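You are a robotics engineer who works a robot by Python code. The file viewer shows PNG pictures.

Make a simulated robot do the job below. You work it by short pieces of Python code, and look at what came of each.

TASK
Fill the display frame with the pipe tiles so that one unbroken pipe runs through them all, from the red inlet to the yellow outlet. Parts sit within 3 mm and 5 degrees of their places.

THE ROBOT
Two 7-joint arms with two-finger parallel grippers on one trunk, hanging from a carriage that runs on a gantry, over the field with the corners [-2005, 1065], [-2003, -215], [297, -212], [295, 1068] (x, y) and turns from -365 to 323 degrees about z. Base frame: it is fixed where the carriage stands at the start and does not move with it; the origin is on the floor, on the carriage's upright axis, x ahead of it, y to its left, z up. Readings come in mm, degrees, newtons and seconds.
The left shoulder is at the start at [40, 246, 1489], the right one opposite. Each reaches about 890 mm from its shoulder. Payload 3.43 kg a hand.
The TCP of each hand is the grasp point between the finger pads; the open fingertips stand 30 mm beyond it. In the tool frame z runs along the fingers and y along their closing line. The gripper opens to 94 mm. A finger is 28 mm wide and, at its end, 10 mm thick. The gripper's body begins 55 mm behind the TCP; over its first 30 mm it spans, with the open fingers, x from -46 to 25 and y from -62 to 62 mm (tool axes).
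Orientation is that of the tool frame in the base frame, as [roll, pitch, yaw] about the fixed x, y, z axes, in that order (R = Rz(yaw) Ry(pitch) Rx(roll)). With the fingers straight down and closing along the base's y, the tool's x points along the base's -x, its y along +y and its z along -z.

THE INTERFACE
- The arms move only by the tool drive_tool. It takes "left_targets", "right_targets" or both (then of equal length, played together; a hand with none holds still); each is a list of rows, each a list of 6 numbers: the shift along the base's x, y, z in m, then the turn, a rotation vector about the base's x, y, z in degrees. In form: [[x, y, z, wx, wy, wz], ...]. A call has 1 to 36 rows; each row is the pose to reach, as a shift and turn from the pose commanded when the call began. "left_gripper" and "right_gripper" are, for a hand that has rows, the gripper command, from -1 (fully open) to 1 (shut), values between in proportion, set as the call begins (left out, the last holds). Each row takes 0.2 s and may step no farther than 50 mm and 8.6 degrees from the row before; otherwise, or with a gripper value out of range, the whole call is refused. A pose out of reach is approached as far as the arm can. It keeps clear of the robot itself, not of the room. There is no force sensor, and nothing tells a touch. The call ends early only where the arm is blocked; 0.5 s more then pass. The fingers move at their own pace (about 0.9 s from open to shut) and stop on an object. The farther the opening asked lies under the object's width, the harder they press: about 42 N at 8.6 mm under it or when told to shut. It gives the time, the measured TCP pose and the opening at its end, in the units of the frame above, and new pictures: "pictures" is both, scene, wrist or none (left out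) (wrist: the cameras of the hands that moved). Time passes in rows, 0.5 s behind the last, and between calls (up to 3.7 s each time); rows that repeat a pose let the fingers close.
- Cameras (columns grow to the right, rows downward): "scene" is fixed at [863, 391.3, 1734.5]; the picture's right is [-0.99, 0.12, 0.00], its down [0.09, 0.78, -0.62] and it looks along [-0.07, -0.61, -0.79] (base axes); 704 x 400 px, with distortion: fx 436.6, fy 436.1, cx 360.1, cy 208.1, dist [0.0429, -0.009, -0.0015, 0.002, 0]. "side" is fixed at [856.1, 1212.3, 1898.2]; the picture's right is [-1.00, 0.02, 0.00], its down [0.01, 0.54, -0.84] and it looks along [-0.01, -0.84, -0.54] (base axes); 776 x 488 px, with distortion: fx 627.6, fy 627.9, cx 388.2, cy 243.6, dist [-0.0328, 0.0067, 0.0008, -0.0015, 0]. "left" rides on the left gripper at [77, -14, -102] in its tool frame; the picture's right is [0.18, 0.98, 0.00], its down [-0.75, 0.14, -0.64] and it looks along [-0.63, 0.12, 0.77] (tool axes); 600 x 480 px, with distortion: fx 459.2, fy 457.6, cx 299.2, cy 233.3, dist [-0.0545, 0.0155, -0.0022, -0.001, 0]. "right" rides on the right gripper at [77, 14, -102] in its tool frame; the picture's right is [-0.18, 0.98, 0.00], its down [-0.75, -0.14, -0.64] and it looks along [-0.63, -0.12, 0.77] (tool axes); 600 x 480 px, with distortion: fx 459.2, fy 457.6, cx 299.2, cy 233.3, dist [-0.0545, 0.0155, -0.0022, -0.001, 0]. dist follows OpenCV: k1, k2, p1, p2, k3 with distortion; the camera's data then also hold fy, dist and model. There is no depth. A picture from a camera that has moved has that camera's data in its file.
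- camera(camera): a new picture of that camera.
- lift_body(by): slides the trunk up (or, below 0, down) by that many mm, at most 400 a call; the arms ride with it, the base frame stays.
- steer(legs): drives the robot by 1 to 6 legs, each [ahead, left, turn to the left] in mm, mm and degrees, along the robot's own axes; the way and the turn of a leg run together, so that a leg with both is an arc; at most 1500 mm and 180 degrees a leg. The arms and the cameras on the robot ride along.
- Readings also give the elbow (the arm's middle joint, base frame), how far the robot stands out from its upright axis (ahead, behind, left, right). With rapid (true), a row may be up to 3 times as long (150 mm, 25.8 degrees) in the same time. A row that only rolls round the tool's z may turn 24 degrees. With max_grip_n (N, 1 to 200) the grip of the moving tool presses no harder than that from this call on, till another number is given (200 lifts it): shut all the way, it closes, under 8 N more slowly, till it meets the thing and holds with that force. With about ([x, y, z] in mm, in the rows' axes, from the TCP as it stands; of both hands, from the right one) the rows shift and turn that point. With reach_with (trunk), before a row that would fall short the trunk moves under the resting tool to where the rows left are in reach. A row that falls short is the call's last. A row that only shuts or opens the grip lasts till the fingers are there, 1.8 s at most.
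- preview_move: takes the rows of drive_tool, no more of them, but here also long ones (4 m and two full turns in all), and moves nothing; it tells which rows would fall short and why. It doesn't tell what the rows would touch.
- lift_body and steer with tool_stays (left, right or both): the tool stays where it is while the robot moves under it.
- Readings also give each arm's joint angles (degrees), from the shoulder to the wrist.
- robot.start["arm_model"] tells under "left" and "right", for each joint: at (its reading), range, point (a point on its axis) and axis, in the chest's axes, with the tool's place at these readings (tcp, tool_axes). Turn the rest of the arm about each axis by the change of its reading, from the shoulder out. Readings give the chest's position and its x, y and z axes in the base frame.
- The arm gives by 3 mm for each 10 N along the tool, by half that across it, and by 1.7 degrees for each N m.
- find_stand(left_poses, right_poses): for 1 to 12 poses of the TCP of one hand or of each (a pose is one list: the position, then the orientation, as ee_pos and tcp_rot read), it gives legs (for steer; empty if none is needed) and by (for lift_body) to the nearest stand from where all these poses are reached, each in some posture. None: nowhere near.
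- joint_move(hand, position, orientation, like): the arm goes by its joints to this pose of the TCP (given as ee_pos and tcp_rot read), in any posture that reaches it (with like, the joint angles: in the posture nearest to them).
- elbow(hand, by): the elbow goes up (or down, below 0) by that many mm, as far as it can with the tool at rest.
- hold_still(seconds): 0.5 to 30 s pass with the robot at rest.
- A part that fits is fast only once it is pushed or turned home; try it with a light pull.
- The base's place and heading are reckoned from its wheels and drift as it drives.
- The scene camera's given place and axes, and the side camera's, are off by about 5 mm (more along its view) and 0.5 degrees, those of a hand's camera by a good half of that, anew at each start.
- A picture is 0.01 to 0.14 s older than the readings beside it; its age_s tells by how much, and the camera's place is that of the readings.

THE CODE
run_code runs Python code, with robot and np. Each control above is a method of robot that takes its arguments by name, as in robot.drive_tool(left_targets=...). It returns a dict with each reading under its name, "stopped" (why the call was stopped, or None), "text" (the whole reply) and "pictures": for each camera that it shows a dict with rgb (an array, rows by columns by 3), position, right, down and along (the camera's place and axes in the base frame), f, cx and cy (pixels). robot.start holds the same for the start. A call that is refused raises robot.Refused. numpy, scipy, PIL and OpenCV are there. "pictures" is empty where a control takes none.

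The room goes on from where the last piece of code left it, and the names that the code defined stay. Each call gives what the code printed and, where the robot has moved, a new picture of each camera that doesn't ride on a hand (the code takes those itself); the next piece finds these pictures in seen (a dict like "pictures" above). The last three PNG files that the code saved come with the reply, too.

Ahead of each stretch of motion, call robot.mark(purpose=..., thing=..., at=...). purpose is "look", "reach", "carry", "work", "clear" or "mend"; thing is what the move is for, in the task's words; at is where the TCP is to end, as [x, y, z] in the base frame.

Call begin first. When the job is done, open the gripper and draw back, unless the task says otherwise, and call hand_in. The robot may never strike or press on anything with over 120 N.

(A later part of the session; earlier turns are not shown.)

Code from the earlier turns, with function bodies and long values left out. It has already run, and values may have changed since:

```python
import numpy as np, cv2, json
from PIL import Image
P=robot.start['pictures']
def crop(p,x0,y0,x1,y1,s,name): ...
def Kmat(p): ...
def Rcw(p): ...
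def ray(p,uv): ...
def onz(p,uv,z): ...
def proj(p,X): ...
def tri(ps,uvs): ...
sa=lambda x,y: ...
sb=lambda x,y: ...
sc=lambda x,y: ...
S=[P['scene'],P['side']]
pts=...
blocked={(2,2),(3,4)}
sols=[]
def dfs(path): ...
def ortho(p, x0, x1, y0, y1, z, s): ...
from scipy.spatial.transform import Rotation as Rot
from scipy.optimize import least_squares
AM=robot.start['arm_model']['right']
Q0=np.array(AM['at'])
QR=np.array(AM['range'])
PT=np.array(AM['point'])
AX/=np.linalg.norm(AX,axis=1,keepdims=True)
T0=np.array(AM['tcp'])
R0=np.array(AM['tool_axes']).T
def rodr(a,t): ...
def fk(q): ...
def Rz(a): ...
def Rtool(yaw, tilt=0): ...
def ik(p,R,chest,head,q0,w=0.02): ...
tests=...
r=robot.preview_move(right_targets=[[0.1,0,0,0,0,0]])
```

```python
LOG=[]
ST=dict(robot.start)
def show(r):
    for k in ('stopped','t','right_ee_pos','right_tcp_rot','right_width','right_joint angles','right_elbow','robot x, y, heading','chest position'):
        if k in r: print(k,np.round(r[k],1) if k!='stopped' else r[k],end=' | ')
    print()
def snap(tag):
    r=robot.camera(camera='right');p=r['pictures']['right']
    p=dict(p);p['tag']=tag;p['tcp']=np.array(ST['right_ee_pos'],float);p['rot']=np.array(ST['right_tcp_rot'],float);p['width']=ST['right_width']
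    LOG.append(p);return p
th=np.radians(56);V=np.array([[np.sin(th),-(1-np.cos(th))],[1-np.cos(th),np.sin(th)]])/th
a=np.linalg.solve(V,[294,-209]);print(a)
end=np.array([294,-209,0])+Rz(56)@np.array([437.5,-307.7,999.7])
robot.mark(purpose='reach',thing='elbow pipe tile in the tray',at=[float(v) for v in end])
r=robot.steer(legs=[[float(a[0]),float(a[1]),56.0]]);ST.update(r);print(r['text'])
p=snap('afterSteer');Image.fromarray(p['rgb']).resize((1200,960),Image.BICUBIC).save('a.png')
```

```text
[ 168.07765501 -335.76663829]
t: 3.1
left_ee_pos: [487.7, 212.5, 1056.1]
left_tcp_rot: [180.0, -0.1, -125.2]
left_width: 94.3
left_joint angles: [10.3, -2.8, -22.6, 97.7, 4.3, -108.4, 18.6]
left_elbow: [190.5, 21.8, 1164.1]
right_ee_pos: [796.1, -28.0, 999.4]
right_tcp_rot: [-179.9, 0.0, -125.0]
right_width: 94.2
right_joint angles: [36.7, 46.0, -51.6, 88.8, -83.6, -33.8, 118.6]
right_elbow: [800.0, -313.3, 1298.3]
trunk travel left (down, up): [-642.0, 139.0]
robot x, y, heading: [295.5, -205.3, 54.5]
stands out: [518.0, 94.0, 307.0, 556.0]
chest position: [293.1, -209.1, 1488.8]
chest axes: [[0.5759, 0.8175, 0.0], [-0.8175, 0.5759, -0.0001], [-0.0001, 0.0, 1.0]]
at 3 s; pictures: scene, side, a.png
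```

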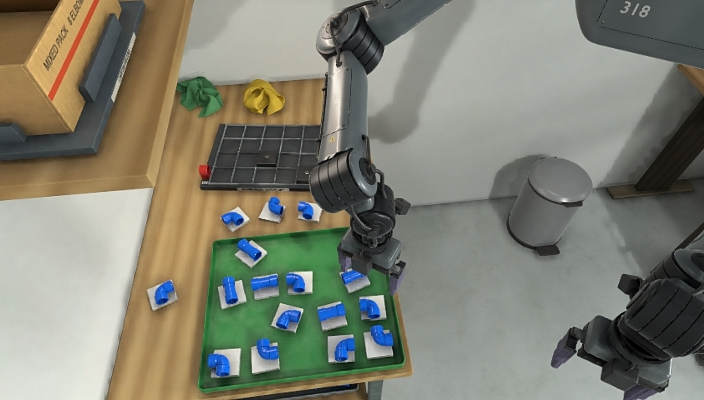

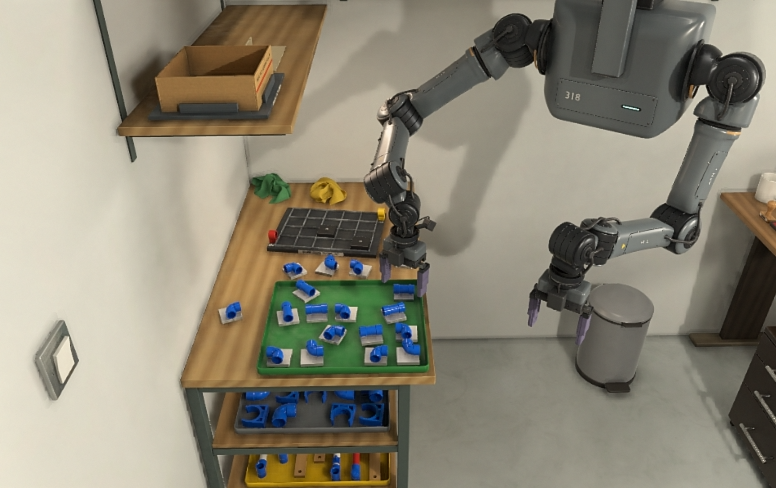

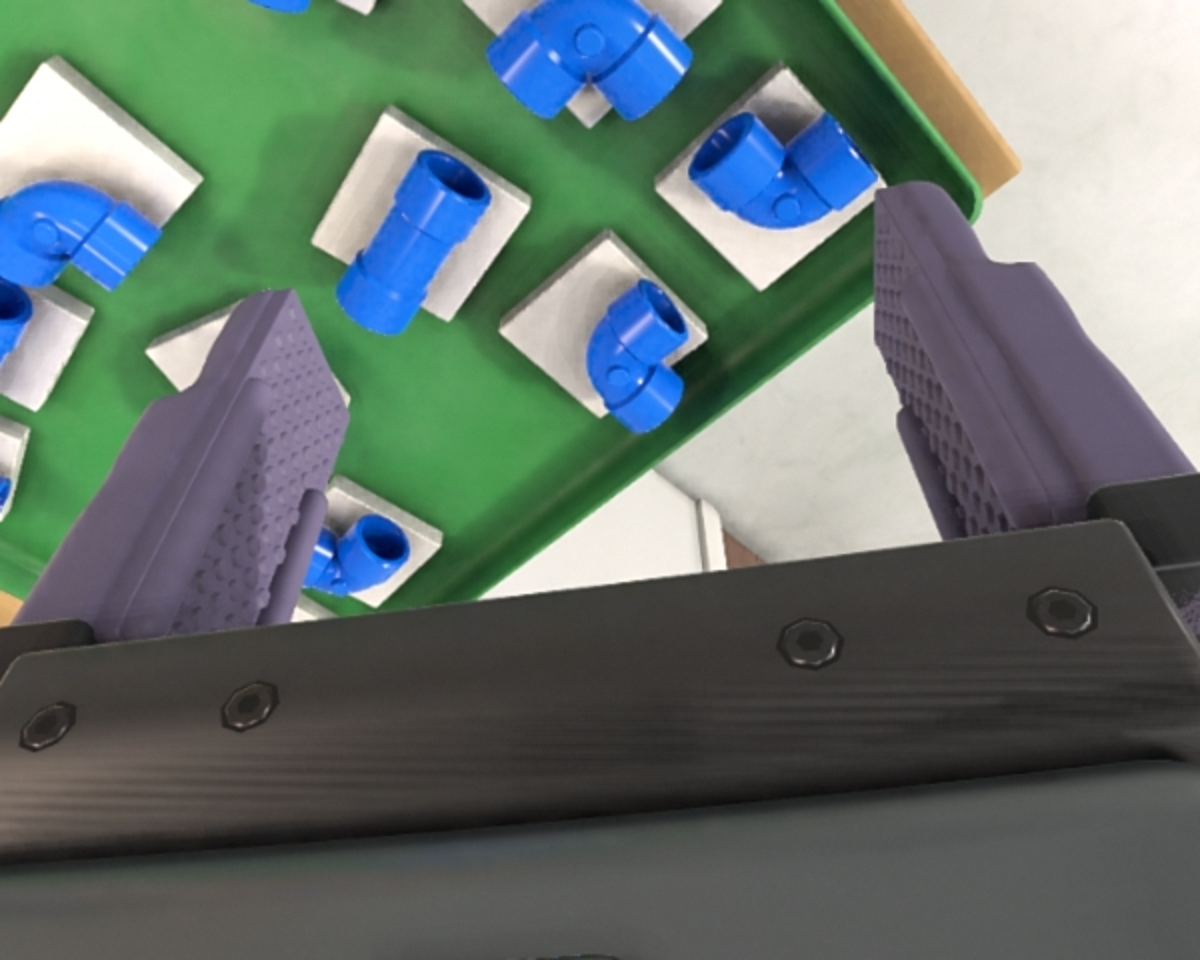

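```python
from scipy.spatial.transform import Slerp
from scipy.interpolate import CubicSpline, PchipInterpolator
def Rof(e): return Rot.from_euler('xyz',e,degrees=True).as_matrix()
def meas(): return np.array(ST['right_ee_pos'],float),Rof(ST['right_tcp_rot'])
CMD=list(meas())
def rows_of(poses):
    return [[float(v) for v in np.r_[(p-CMD[0])/1000,Rot.from_matrix(R@CMD[1].T).as_rotvec(degrees=True)]] for p,R in poses]
def bez(ctrl,t):
    c=np.array(ctrl,float)[:,None,:]*np.ones((1,len(t),1))
    while len(c)>1: c=c[:-1]*(1-t)[None,:,None]+c[1:]*t[None,:,None]
    return c[0]
def timed(Ps,Rs,vmax=42,wmax=7.5,v0=14,v1=10,acc=14,vcap=None):
    # dense path -> rows, with speed ramps (mm per row)
    dp=np.linalg.norm(np.diff(Ps,axis=0),axis=1); dr=np.degrees((Rs[1:]*Rs[:-1].inv()).magnitude())
    ds=np.maximum(dp,dr*vmax/wmax)+1e-9; s=np.r_[0,np.cumsum(ds)];L=s[-1]
    v=np.minimum(vmax,np.minimum(np.sqrt(v0**2+2*acc*s),np.sqrt(v1**2+2*acc*(L-s))))
    if vcap is not None: v=np.minimum(v,vcap)
    T=np.r_[0,np.cumsum(ds/((v[1:]+v[:-1])/2))];n=max(1,int(np.ceil(T[-1])))
    idx=np.interp(np.linspace(0,T[-1],n+1)[1:],T,np.arange(len(T)))
    sl=Slerp(np.arange(len(T)),Rs)
    return [(np.array([np.interp(i,np.arange(len(T)),Ps[:,k]) for k in range(3)]),sl(i).as_matrix()) for i in idx]
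def curve(ctrl,R1,rs=(0,1),start=None,**kw):
    p0,Ra=start if start else CMD
    t=np.linspace(0,1,200);Ps=bez([p0]+list(ctrl),t)
    u=np.clip((t-rs[0])/(rs[1]-rs[0]),0,1)
    Rs=Slerp([0,1],Rot.from_matrix([Ra,R1]))(u)
    return timed(Ps,Rs,**kw)
def grip_of(w): return float(np.clip(1-2*w/94.3,-1,1))
def prev(poses):
    t=robot.preview_move(right_targets=rows_of(poses))['text'];return t
def go(poses,width=None,check=True,**kw):
    if check:
        t=prev(poses)
        if 'every row is in reach' not in t: print('NOT MOVED:',t);return None
    if width is not None: kw['right_gripper']=grip_of(width)
    r=robot.drive_tool(right_targets=rows_of(poses),**kw);ST.update(r)
    CMD[0],CMD[1]=np.array(poses[-1][0],float),poses[-1][1]
    m=meas();print('rows',len(poses),'err',np.round(m[0]-CMD[0],1),np.round(Rot.from_matrix(m[1]@CMD[1].T).as_rotvec(degrees=True),1));show(r)
    if r['stopped'] or 'short' in r['text']: print(r['text'])
    return r
robot.mark(purpose='reach',thing='elbow pipe tile in the tray',at=[930,15,960])
r=go(curve([np.array([930,15,960.])],Rtool(12)))
p1=snap('way1')
if r:
    r=robot.lift_body(by=-320,tool_stays='right');ST.update(r);print(r['text'])
    p2=snap('way2')
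    Image.fromarray(p1['rgb']).resize((1200,960),Image.BICUBIC).save('a.png')
```

```text
rows 8 err [ 0.4 -0.8 -0.1] [ 0.   0.3 -0.1]
stopped None | t 5.2 | right_ee_pos [930.4  14.2 959.9] | right_tcp_rot [ 179.9   -0.3 -168.1] | right_width 94.2 | right_joint angles [ 52.4  34.7 -60.6  42.9 -70.4 -23.6 129. ] | right_elbow [ 793.  -218.7 1324.1] | robot x, y, heading [ 295.8 -205.4   54.6] | chest position [ 293.3 -209.1 1488.3] | 
t: 10.6
left_ee_pos: [485.0, 211.1, 737.0]
left_tcp_rot: [180.0, 0.0, -125.0]
left_width: 94.3
left_joint angles: [10.3, -2.8, -22.7, 97.8, 4.3, -108.4, 18.7]
left_elbow: [190.7, 20.4, 840.9]
right_ee_pos: [930.5, 14.0, 960.4]
right_tcp_rot: [179.8, 0.1, -168.0]
right_width: 94.2
right_joint angles: [111.3, 48.1, -115.2, 79.7, -83.5, 15.5, 162.3]
right_elbow: [843.9, -259.6, 1247.0]
trunk travel left (down, up): [-322.0, 459.0]
robot x, y, heading: [295.8, -205.4, 54.6]
stands out: [603.0, 94.0, 307.0, 558.0]
chest position: [293.3, -208.4, 1169.9]
chest axes: [[0.5757, 0.8177, 0.0], [-0.8177, 0.5757, 0.0], [0.0, 0.0, 1.0]]
at 11 s; pictures: scene, side, a.png
```

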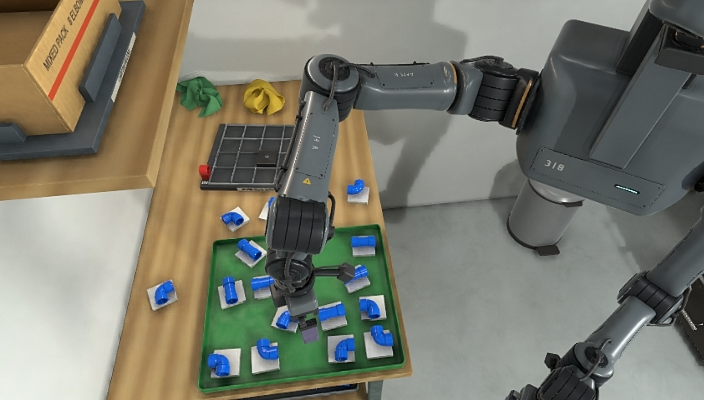

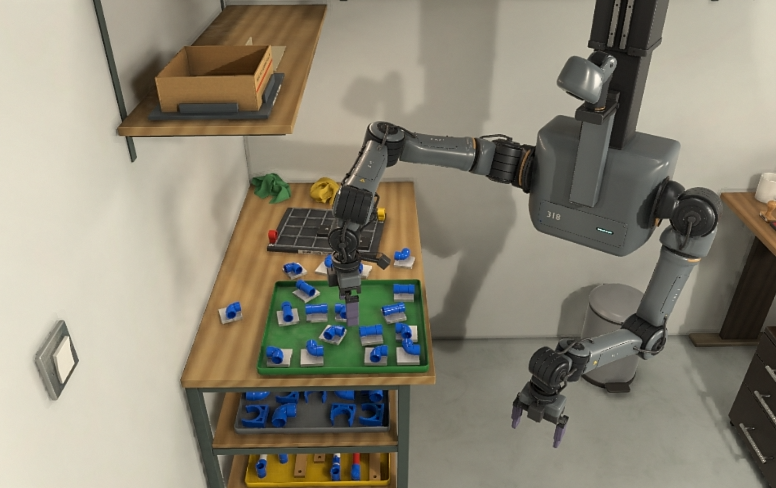

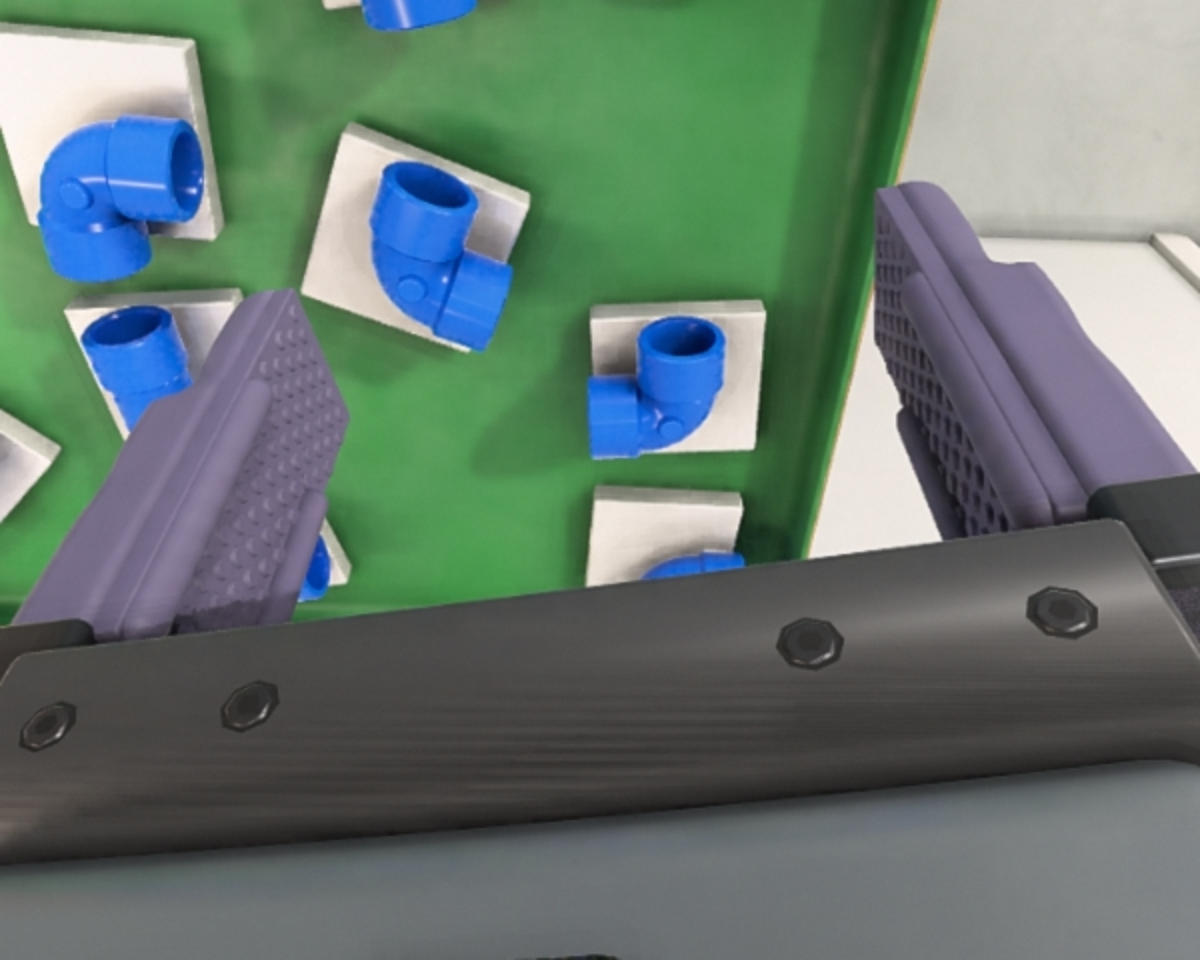

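```python
crop(LOG[1],0,0,280,190,5,'a.png')
crop(LOG[2],270,130,410,260,8,'b.png')
crop(LOG[0],140,0,450,230,5,'c.png')
for p in LOG:
    R=Rof(p['rot']);print(p['tag'],np.round(R.T@(p['position']-p['tcp']),2),np.round(Rcw(p)@R,4).tolist())
import pickle,os
try:
    import skimage;print('skimage')
except Exception as e: print(e)
print(os.cpu_count())
```

```text
afterSteer [  78.72   13.92 -101.82] [[-0.1869, 0.9823, -0.0014], [-0.7529, -0.1441, -0.6422], [-0.6311, -0.1189, 0.7665]]
way1 [  78.06   13.96 -101.87] [[-0.183, 0.9831, 0.0002], [-0.7528, -0.1401, -0.6432], [-0.6323, -0.1179, 0.7657]]
way2 [  76.82   15.19 -102.18] [[-0.1855, 0.9826, -0.0001], [-0.7557, -0.1427, -0.6393], [-0.6282, -0.1184, 0.769]]
No module named 'skimage'
2
at 11 s; pictures: a.png, b.png, c.png
```

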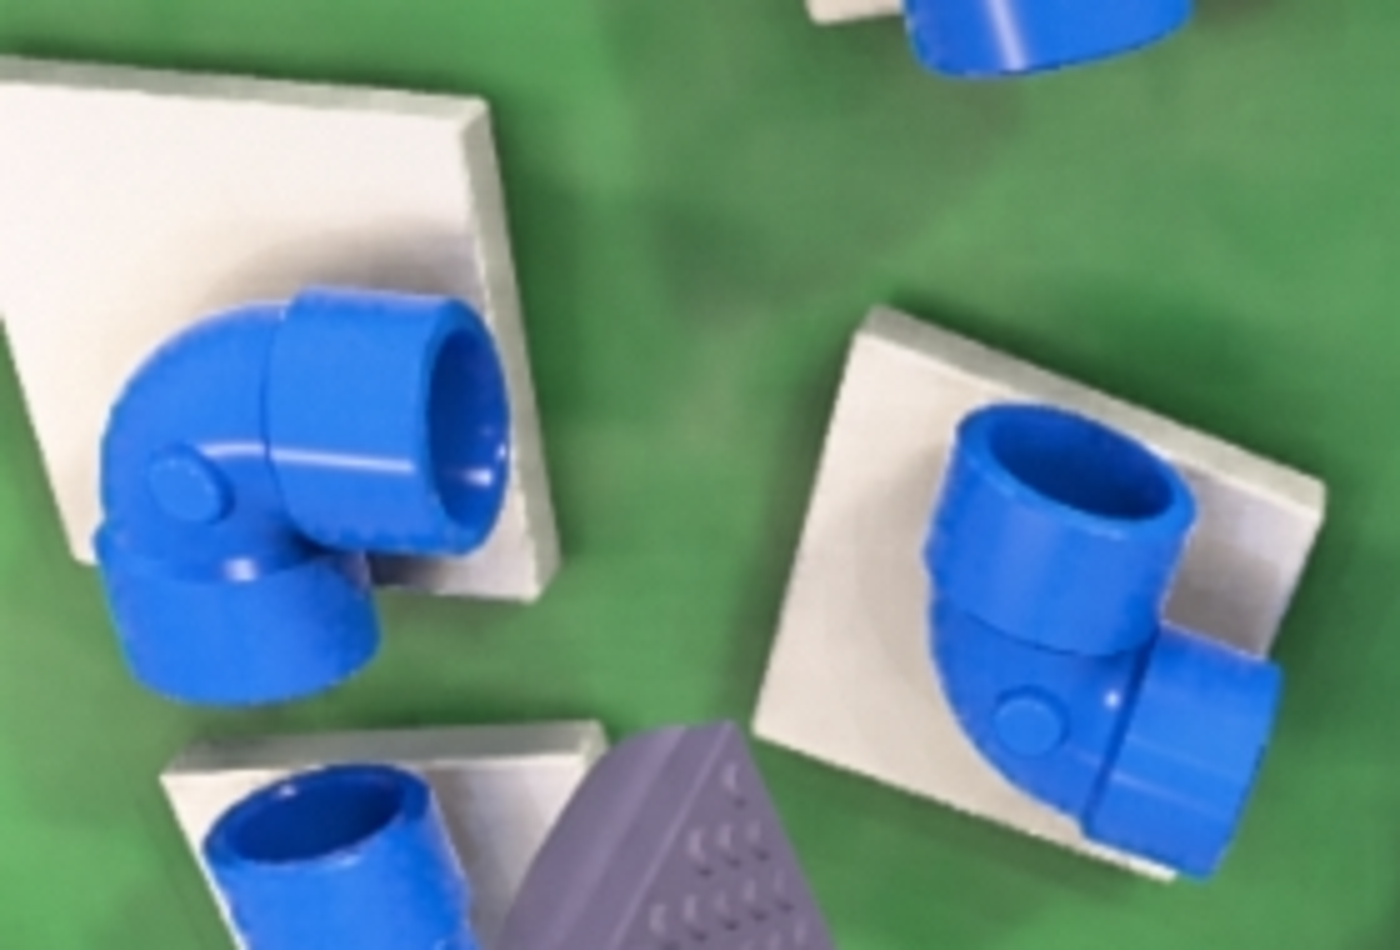

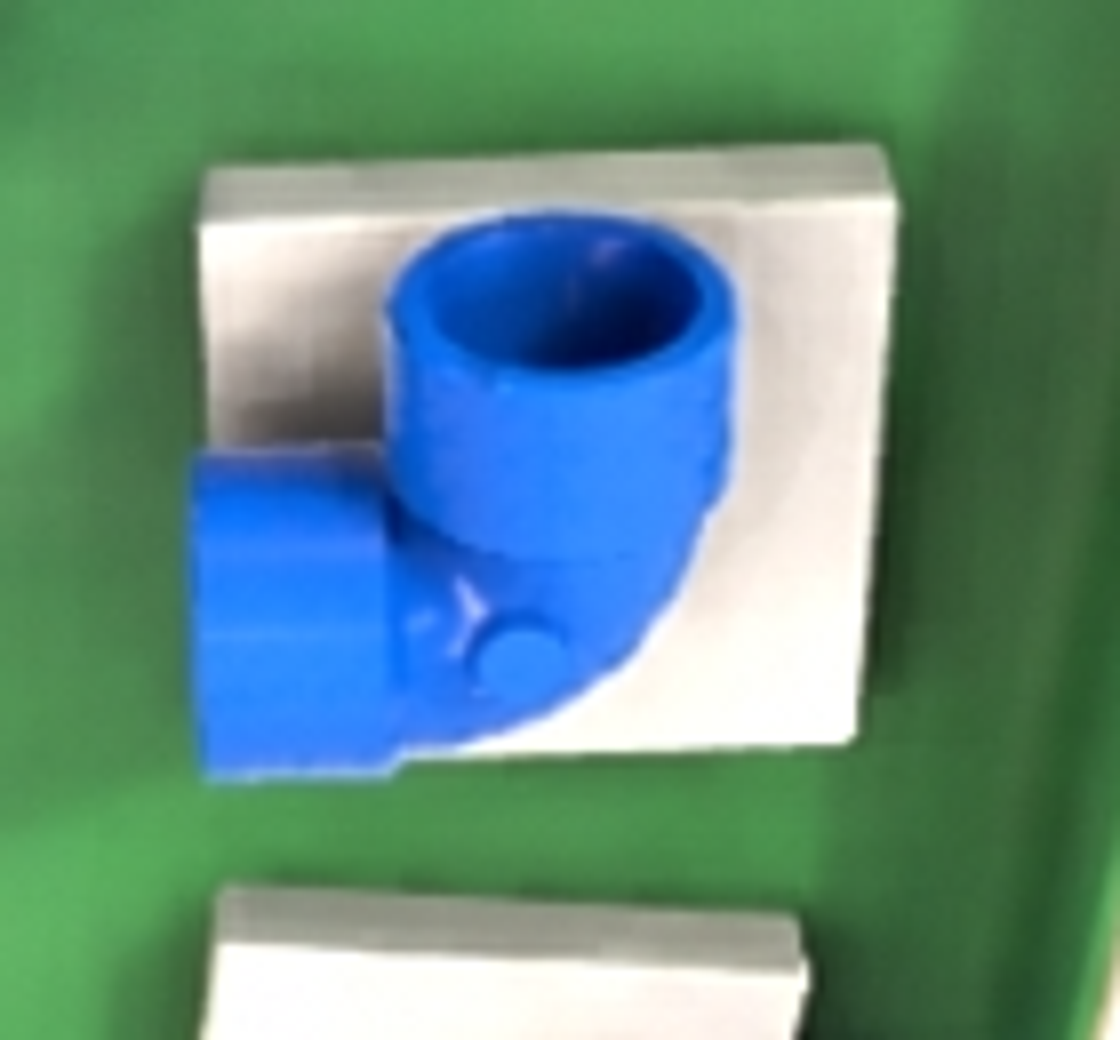

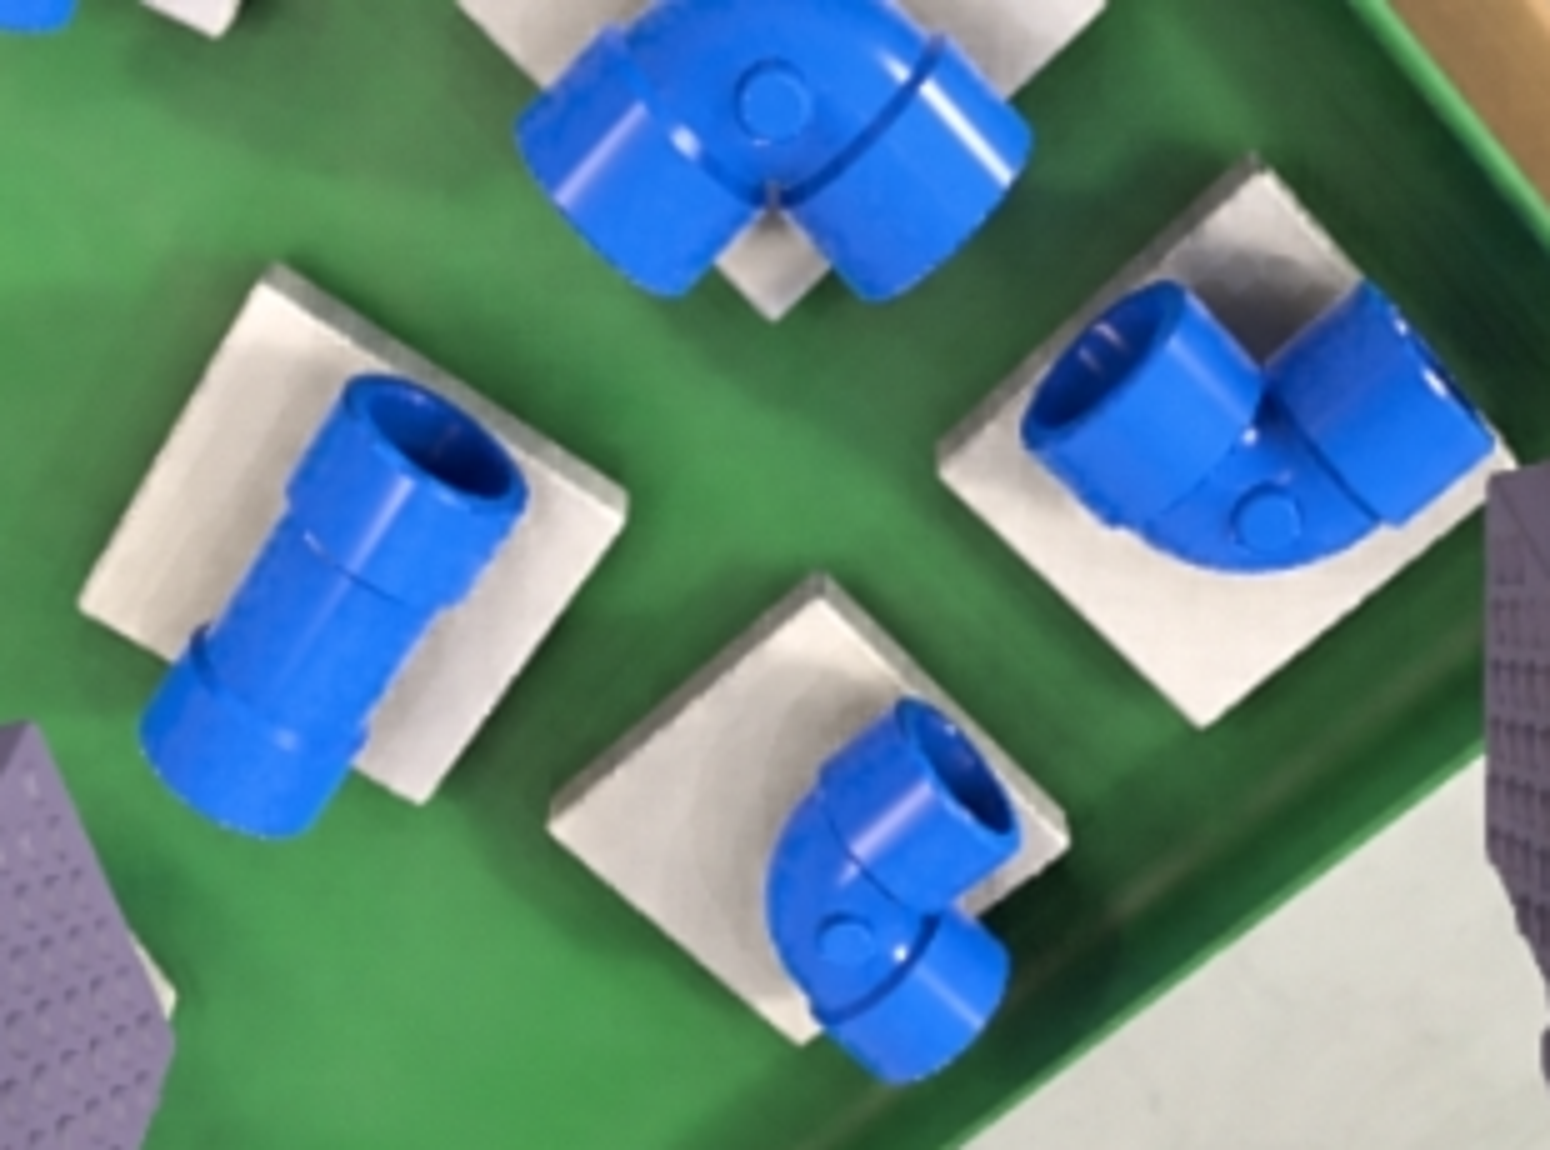

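```python
from scipy import ndimage as ndi
G=dict(a=27.5,h=6.,H=20.,rs=14.,s0=14.,s1=28.5,rb=12.5,Rb=14.)
def sd_cyl(ax,r,s0,s1,R,c=0.6):
    d1=np.abs(ax-(s0+s1)/2)-(s1-s0)/2+c;d2=r-R+c
    return np.minimum(np.maximum(d1,d2),0)+np.hypot(np.maximum(d1,0),np.maximum(d2,0))-c
def sd_pipe(X,kind,g):
    x,y,z=X[...,0],X[...,1],X[...,2]-g['H']
    if kind=='S':
        r=np.hypot(y,z);return np.minimum(sd_cyl(np.abs(x),r,g['s0'],g['s1'],g['rs']),sd_cyl(x,r,-g['s0']-2,g['s0']+2,g['rb']))
    u=np.maximum(x,y);v=np.minimum(x,y);r=np.hypot(v,z);Rb=g['Rb']
    t=np.hypot(np.hypot(Rb-u,Rb-v)-Rb,z)-g['rb']
    t=np.where(u<Rb,t,np.maximum(r-g['rb'],u-g['s0']-4))
    return np.minimum(t,sd_cyl(u,r,g['s0'],g['s1'],g['rs']))
def raymin(o,d,kind,g):
    t0=d@(np.array([0,0,g['H']])-o);ts=t0[:,None]+np.arange(-36,36.1,1.5)[None]
    s=sd_pipe(o+d[:,None]*ts[...,None],kind,g);t1=ts[np.arange(len(d)),s.argmin(1)]
    ts=t1[:,None]+np.arange(-1.5,1.51,.1)[None]
    return sd_pipe(o+d[:,None]*ts[...,None],kind,g).min(1)
def prep(p):
    if 'blue' in p: return
    im=p['rgb'].astype(np.float32);p['sm']=cv2.GaussianBlur(im,(0,0),0.6)
    R,Gc,B=p['sm'][...,0],p['sm'][...,1],p['sm'][...,2]
    b=((B-R)/(B+R+20)>0.3)&(B>Gc*1.15)
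    b=ndi.binary_fill_holes(ndi.binary_closing(np.pad(b,3,mode='edge'),iterations=1))[3:-3,3:-3];p['blue']=b
    pur=(B>Gc+8)&(R>Gc+2)&(B>R+6)&(Gc<170)&~ndi.binary_dilation(b,iterations=2)
    pur=ndi.binary_opening(pur,iterations=2);pur=ndi.binary_closing(pur,iterations=3)
    vv,uu=np.mgrid[:480,:600];body=vv>(325-(uu-20)*0.1215)
    p['occ']=ndi.binary_dilation(pur,iterations=5)|ndi.binary_dilation(body,iterations=3)
    p['occ'][:3]=p['occ'][-3:]=True;p['occ'][:,:3]=p['occ'][:,-3:]=True
def profile(p,uv,n,ts):
    q=(uv[:,None]+n[:,None]*ts[None,:,None])
    return np.stack([ndi.map_coordinates(p['sm'][...,c],[q[...,1],q[...,0]],order=3,mode='nearest') for c in range(3)],-1)
def snap_edge(p,uv,n,rng,sign=0):
    ts=np.arange(-rng-.5,rng+.51,.25);pr=profile(p,uv,n,ts);d=(pr[:,4:]-pr[:,:-4]);ts=ts[2:-2]
    g=np.linalg.norm(d,axis=2) if sign==0 else sign*d.sum(2)/1.73
    i=np.clip(g.argmax(1),1,len(ts)-2);k=np.arange(len(uv));a,b,c=g[k,i-1],g[k,i],g[k,i+1]
    ok=(b>=a)&(b>=c);off=ts[i]+.25*np.clip(.5*(a-c)/(a-2*b+c-1e-9),-1,1)
    return uv+n*off[:,None],np.where(ok,b,0)
def blue_pts(p):
    if 'bp' not in p:
        prep(p);cs,_=cv2.findContours(p['blue'].astype(np.uint8),cv2.RETR_EXTERNAL,cv2.CHAIN_APPROX_NONE)
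        cs=[c[::2,0] for c in cs if len(c)>40]
        if not cs: p['bp']=np.zeros((0,2));return p['bp']
        uv=np.vstack(cs);uv=uv[~p['occ'][uv[:,1],uv[:,0]]]
        s=cv2.GaussianBlur(p['blue'].astype(np.float32),(0,0),1.8);gy,gx=np.gradient(s)
        n=-np.c_[gx[uv[:,1],uv[:,0]],gy[uv[:,1],uv[:,0]]];n/=np.linalg.norm(n,axis=1,keepdims=True)+1e-9
        q,st=snap_edge(p,uv+.5*n,n,2);p['bp']=q[st>15]
    return p['bp']
CO=np.array([[1,1],[-1,1],[-1,-1],[1,-1]],float)
def base_obs(p,c,R,kind,g,rng):
    # returns local edge description and measured pixel for top edges and visible bottom edges
    prep(p);o=R.T@(p['position']-c);out=[]
    for i in range(4):
        A,B=CO[i],CO[(i+1)%4];nr=(A+B)/2;vis=nr@o[:2]-g['a']
        for lev in (0,1):
            wpx=g['h']*vis/np.linalg.norm(o)**2*p['f']
            if lev==1 and wpx<3: continue
            if lev==0 and 0.3<wpx<3: continue
            s=np.linspace(.06,.94,22)[:,None];L=np.c_[(A+(B-A)*s)*g['a'],np.full(len(s),-lev*g['h'])]
            uv=proj(p,L@R.T+c);t=uv[-1]-uv[0];t/=np.linalg.norm(t);n=np.array([t[1],-t[0]])
            if n@(uv.mean(0)-proj(p,c)[0])<0:n=-n
            ok=(uv[:,0]>4)&(uv[:,0]<595)&(uv[:,1]>4)&(uv[:,1]<475);uv=uv[ok]
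            if not len(uv):continue
            iu=np.round(uv).astype(int)
            if 'bd' not in p:p['bd']=ndi.binary_dilation(p['blue'],iterations=4)|p['occ']
            uv=uv[~p['bd'][iu[:,1],iu[:,0]]]
            if not len(uv):continue
            rr=rng if wpx<3 else min(rng,max(1.5,wpx/2))
            q,st=snap_edge(p,uv,np.tile(n,(len(uv),1)),rr,sign=-1);q=q[st>8]
            if len(q):out.append((i,lev,q,ray(p,q)))
    return out
def base_res(obs,o,Rl,g):
    r=[]
    for i,lev,q,d in obs:
        A=np.r_[CO[i]*g['a'],-lev*g['h']];e=np.r_[(CO[(i+1)%4]-CO[i])/2,0];dl=d@Rl
        n=np.cross(dl,e);n/=np.linalg.norm(n,axis=1,keepdims=True);r.append(n@(A-o))
    return np.concatenate(r) if r else np.zeros(0)
def pipe_obs(p,c,R,kind,g,tol):
    q=blue_pts(p)
    if not len(q):return q,np.zeros((0,3))
    d=ray(p,q);s=raymin(R.T@(p['position']-c),d@R,kind,g);k=np.abs(s)<tol
    return q[k],d[k]
def fit_tile(ps,kind,c,R,free='xyw',g=None,sched=((7,0),(4,0),(2.5,4),(1.2,2),(0.8,1.5))):
    g=g or G;c=np.array(c,float);ix=['xyzuvw'.index(k) for k in free]
    for tol,rng in sched:
        ob=[(p,pipe_obs(p,c,R,kind,g,tol),base_obs(p,c,R,kind,g,rng) if rng else []) for p in ps]
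        def un(x):
            v=np.zeros(6);v[ix]=x;return c+v[:3],Rot.from_rotvec(v[3:],degrees=True).as_matrix()@R
        def f(x):
            c2,R2=un(x);r=[]
            for p,(q,d),bo in ob:
                o=R2.T@(p['position']-c2)
                if len(d):r.append(raymin(o,d@R2,kind,g))
                r.append(base_res(bo,o,R2,g))
            return np.concatenate(r+[x*1e-3])
        s=least_squares(f,np.zeros(len(ix)),loss='soft_l1',f_scale=tol/4,diff_step=None,max_nfev=15,jac=lambda x:np.array([(f(x+e*.03)-f(x-e*.03))/.06 for e in np.eye(len(x))]).T)
        c,R=un(s.x)
    return c,R,dict(n=len(s.fun),rms=float(np.sqrt(np.mean(s.fun**2))),ob=ob)
def yawof(R): return float(np.degrees(np.arctan2(R[1,0],R[0,0])))
def draw(p,items,name,s=2,box=None):
    im=cv2.resize(p['rgb'],None,fx=s,fy=s,interpolation=cv2.INTER_CUBIC)
    def pl(X,col):
        uv=(proj(p,X)+.5)*s-.5
        if np.abs(uv).max()<1e4:cv2.polylines(im,[np.round(uv*16).astype(np.int32)],False,col,1,cv2.LINE_AA,4)
    th=np.linspace(0,2*np.pi,40)
    for it in items:
        if isinstance(it,np.ndarray):pl(it,(0,255,255));continue
        kind,c,R=it
        pl(np.c_[CO[[0,1,2,3,0]]*G['a'],np.zeros(5)]@R.T+c,(255,0,0))
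        for dv in ([1,0],[0,1] if kind=='E' else [-1,0]):
            e=np.r_[dv,0.];n=np.array([-e[1],e[0],0])
            pl((e*G['s1']+[0,0,G['H']]+G['rs']*(np.outer(np.cos(th),n)+np.outer(np.sin(th),[0,0,1])))@R.T+c,(255,255,0))
    if box:im=im[box[1]*s:box[3]*s,box[0]*s:box[2]*s]
    Image.fromarray(im).save(name)
TL={'E1':(1109,-324,35),'E2':(1012,-337,157),'E3':(912,-326,-16),'E4':(779.5,-370,-100),'E5':(1260,-124,112),'E6':(945,-118.5,-2),'E7':(976,-34,70),'E8':(785,-35,0),'E9':(1104.5,50.5,-1),'E10':(1025,50,183),'E11':(865,49,88),'E12':(785,49,180),
'S1':(1063.5,-212.5,135),'S2':(786.5,-202,-3),'S3':(1103,-106,103),'S4':(1026,-117,4),'S5':(817.5,-113.5,19),'S6':(877.5,-26.5,8)}
print(tri([LOG[0],LOG[1]],[np.array([441/2,538/2])-.5,np.array([765/2,310/2])-.5]))
print(tri([LOG[0],LOG[1]],[np.array([378/2,606/2])-.5,np.array([756/2,448/2])-.5]))
for i in (0,1): draw(LOG[i],[(k[0],np.array([v[0],v[1],815.]),Rz(v[2])) for k,v in TL.items()],'ab'[i]+'.png')
print(robot.camera(camera='right').keys())
```

```text
(array([1001.49931562,   69.33700173,  799.79600109]), [array([ 0.1, -0. ]), array([-0.1,  0.1])])
(array([1053.60653554,   72.43364754,  806.56512801]), [array([-0.,  0.]), array([ 0., -0.])])
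dict_keys(['stopped', 'text', 'taken', 'pictures'])
at 11 s; pictures: a.png, b.png
```

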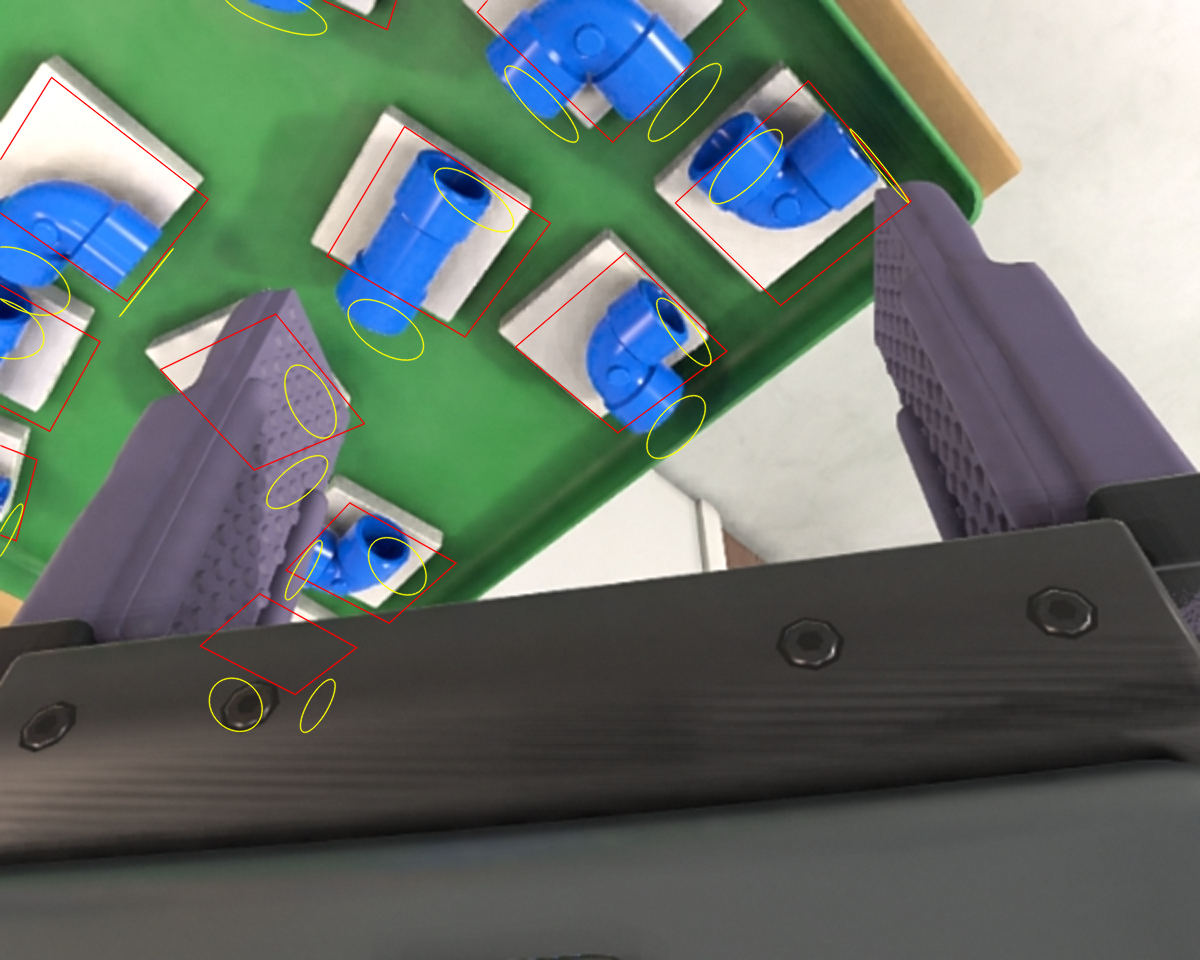

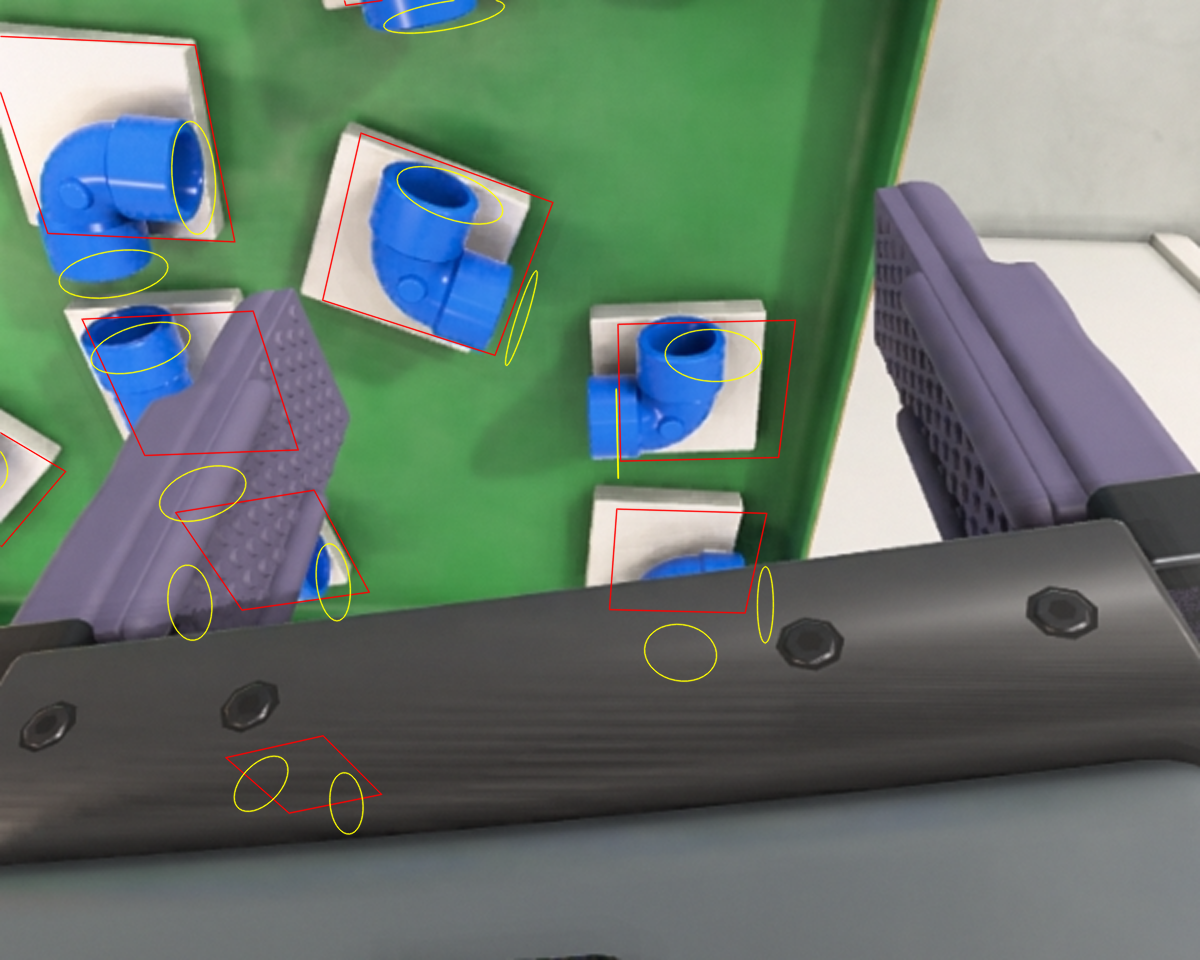

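```python
import time
t0=time.time()
G.update(rs=13.,s0=12.5,s1=27.5,rb=11.5,Rb=12.5,H=17.)
vis={'E6':[0,1,2],'E7':[1,2],'E10':[0,1,2],'E11':[0],'E12':[0],'S6':[0],'S4':[1,2],'E8':[0]}
TP={}
for k,vs in vis.items():
    v=TL[k];c,R,inf=fit_tile([LOG[i] for i in vs],k[0],[v[0]+2,v[1]-5,807.],Rz(v[2]),sched=((7,0),(4,0),(3,4),(2,3)))
    TP[k]=(c,R);print(k,np.round(c,1),round(yawof(R),1),inf['n'],round(inf['rms'],2))
def camadj(p,v):
    q=dict(p);Q=Rot.from_rotvec(v[3:],degrees=True).as_matrix();q['position']=p['position']+v[:3]
    for k in('right','down','along'):q[k]=Q@p[k]
    return q
gk=list(G);names=list(vis);z0=807.
for tol,rng in((2.5,3),(1.2,2),(.8,1.5)):
    if tol==2.5:CA=np.zeros((3,6))
    cams=[camadj(LOG[i],CA[i]) for i in range(3)]
    obs={k:[(i,pipe_obs(cams[i],*TP[k],k[0],G,tol),base_obs(cams[i],*TP[k],k[0],G,rng)) for i in vis[k]] for k in names}
    def un(x):
        g={k:G[k]+x[j] for j,k in enumerate(gk)};tp={k:(TP[k][0]+[x[9+3*j],x[10+3*j],x[8]],Rz(x[11+3*j])@TP[k][1]) for j,k in enumerate(names)}
        return g,tp,x[9+3*len(names):].reshape(3,6)
    def f(x):
        g,tp,ca=un(x);r=[]
        for k in names:
            c,R=tp[k]
            for i,(q,d),bo in obs[k]:
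                Q=Rot.from_rotvec(ca[i,3:],degrees=True).as_matrix();o=R.T@(cams[i]['position']+ca[i,:3]-c);Rl=Q.T@R
                if len(d):r.append(raymin(o,d@Rl,k[0],g))
                r.append(base_res(bo,o,Rl,g))
        return np.concatenate(r+[((CA+ca)/[1,1,1,.25,.25,.25]).ravel()*.25,x*1e-3])
    n=9+3*len(names)+18
    def jac(x):
        f0=f(x);return np.array([(f(x+e*.02)-f0)/.02 for e in np.eye(n)]).T
    s=least_squares(f,np.zeros(n),jac=jac,loss='soft_l1',f_scale=tol/4,max_nfev=6)
    g,TP,ca=un(s.x);G.update(g);CA=CA+ca
    print({k:round(v,2) for k,v in G.items()},np.sqrt(np.mean(s.fun**2)),len(s.fun),time.time()-t0)
print(np.round(CA,2))
for k,(c,R) in TP.items():print(k,np.round(c,1),round(yawof(R),1))
for i in (0,1): draw(camadj(LOG[i],CA[i]),[(k[0],*v) for k,v in TP.items()],'ab'[i]+'.png',3,(0,0,460,300))
```

```text
E6 [ 947.2 -124.4  807. ] -4.3 432 0.75
E7 [978.4 -40.8 807. ] 67.8 407 0.87
E10 [1026.4   42.6  807. ] -175.8 473 0.82
E11 [868.5  43.9 807. ] 88.7 117 0.71
E12 [788.1  42.8 807. ] 179.4 142 0.82
S6 [880.6 -33.  807. ] 8.4 198 0.66
S4 [1025.2 -125.4  807. ] 3.4 147 0.63
E8 [788.6 -40.2 807. ] -2.0 115 0.71
{'a': np.float64(27.52), 'h': np.float64(8.1), 'H': np.float64(15.44), 'rs': np.float64(13.07), 's0': np.float64(13.25), 's1': np.float64(28.58), 'rb': np.float64(11.28), 'Rb': np.float64(12.46)} 0.24267351181291177 2110 15.035824537277222
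{'a': np.float64(27.16), 'h': np.float64(8.17), 'H': np.float64(15.19), 'rs': np.float64(12.92), 's0': np.float64(13.14), 's1': np.float64(28.27), 'rb': np.float64(11.12), 'Rb': np.float64(12.31)} 0.19330235486707353 2363 24.47060227394104
{'a': np.float64(26.15), 'h': np.float64(7.87), 'H': np.float64(14.61), 'rs': np.float64(12.43), 's0': np.float64(12.6), 's1': np.float64(27.24), 'rb': np.float64(10.7), 'Rb': np.float64(11.84)} 0.17615264739481104 2349 33.72988772392273
[[ 3.73  0.9  -1.51  0.01 -0.09  0.13]
 [-0.49 -3.57  0.82 -0.    0.22  0.05]
 [-1.36 -4.76  0.79 -0.07  0.03  0.12]]
E6 [ 939.8 -121.2  823.9] -4.3
E7 [969.8 -42.1 823.9] 68.0
E10 [1014.9   36.7  823.9] -176.0
E11 [864.5  36.8 823.9] 87.4
E12 [789.   36.7 823.9] -180.0
S6 [876.7 -34.7 823.9] 8.6
S4 [1014.8 -121.1  823.9] 3.9
E8 [789.2 -42.2 823.9] -1.8
at 11 s; pictures: a.png, b.png
```

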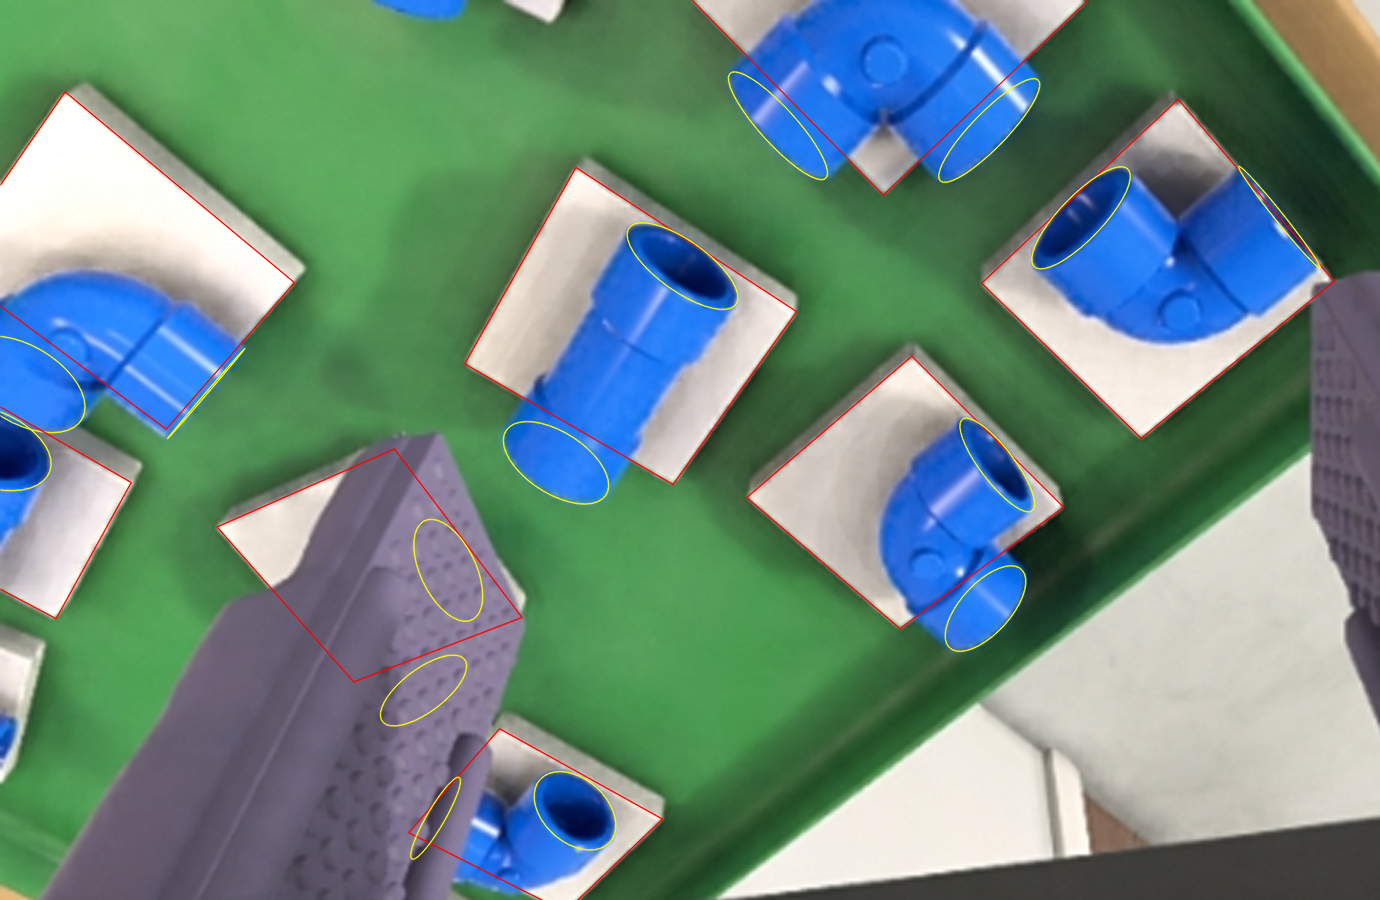

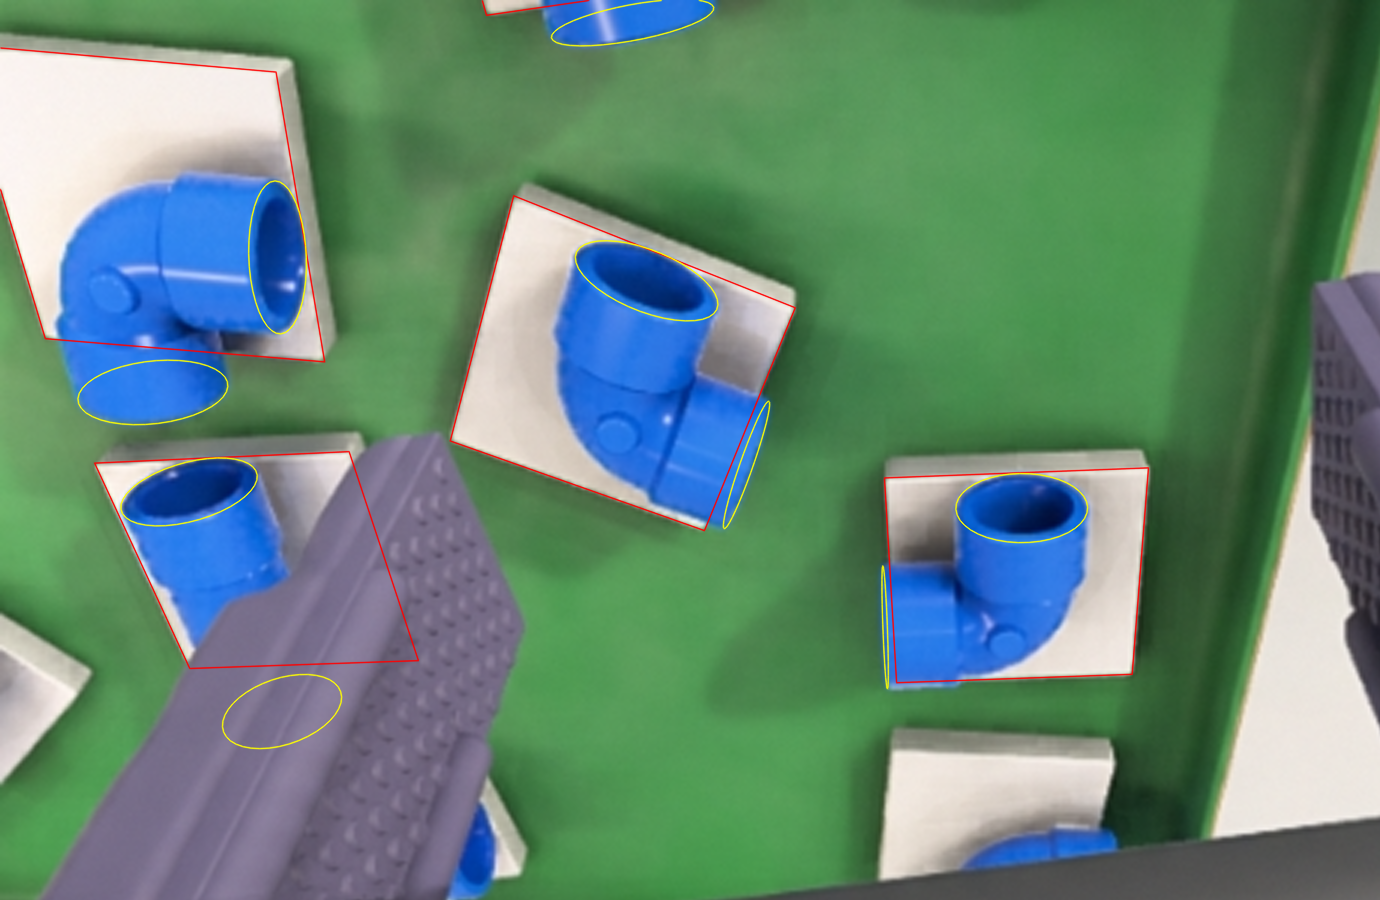

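```python
G=dict(a=27.5,h=8.25,H=15.35,rs=13.07,s0=13.25,s1=28.65,rb=11.25,Rb=12.45)
CMD=[np.array([930,15,960.]),Rtool(12)]
robot.mark(purpose='reach',thing='elbow pipe tile in the tray',at=[997,41,844])
hov=np.array([997,40.5,900.])
r=go(curve([np.array([990,38,950.]),hov],Rtool(4.2)),width=42,pictures='wrist')
def keep(r,tag):
    p=dict(r['pictures']['right']);p['tag']=tag;p['tcp']=np.array(r['right_ee_pos'],float);p['rot']=np.array(r['right_tcp_rot'],float);p['width']=r['right_width'];LOG.append(p);return p
pa=keep(r,'hovE10a');pb=snap('hovE10b')
for p in (pa,pb):
    R=Rof(p['rot']);print(p['tag'],p['position'],np.round(R.T@(p['position']-p['tcp']),2),np.round(Rcw(p)@R,4).tolist())
    c,R,inf=fit_tile([p],'E',[1026.4,42.6,807],Rz(184.2),free='xyzw');print(np.round(c,2),yawof(R),inf['n'],inf['rms'])
draw(pb,[('E',c,R)],'a.png')
```

```text
rows 4 err [-0.3 -2.3  1.2] [-0.2 -0.1 -0. ]
stopped None | t 11.7 | right_ee_pos [996.7  38.2 901.2] | right_tcp_rot [-1.798e+02  1.000e-01 -1.758e+02] | right_width 42.3 | right_joint angles [ 102.7   37.6 -121.7   54.7  -76.1   21.7  157.6] | right_elbow [ 831.9 -194.6 1213.7] | robot x, y, heading [ 295.8 -205.4   54.6] | chest position [ 292.8 -209.1 1169.8] | 
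hovE10a [ 918.    46.4 1000.9] [ 77.71  13.59 -99.88] [[-0.1847, 0.9828, -0.001], [-0.7548, -0.1425, -0.6405], [-0.6296, -0.1174, 0.768]]
[1025.95   41.73  808.48] -176.37289675717682 215 0.15090647732498189
hovE10b [ 918.    46.4 1000.9] [ 77.71  13.59 -99.88] [[-0.1847, 0.9828, -0.001], [-0.7548, -0.1425, -0.6405], [-0.6296, -0.1174, 0.768]]
[1025.97   41.73  808.44] -176.36887136566364 220 0.16030947926670694
at 12 s; pictures: scene, side, a.png
```

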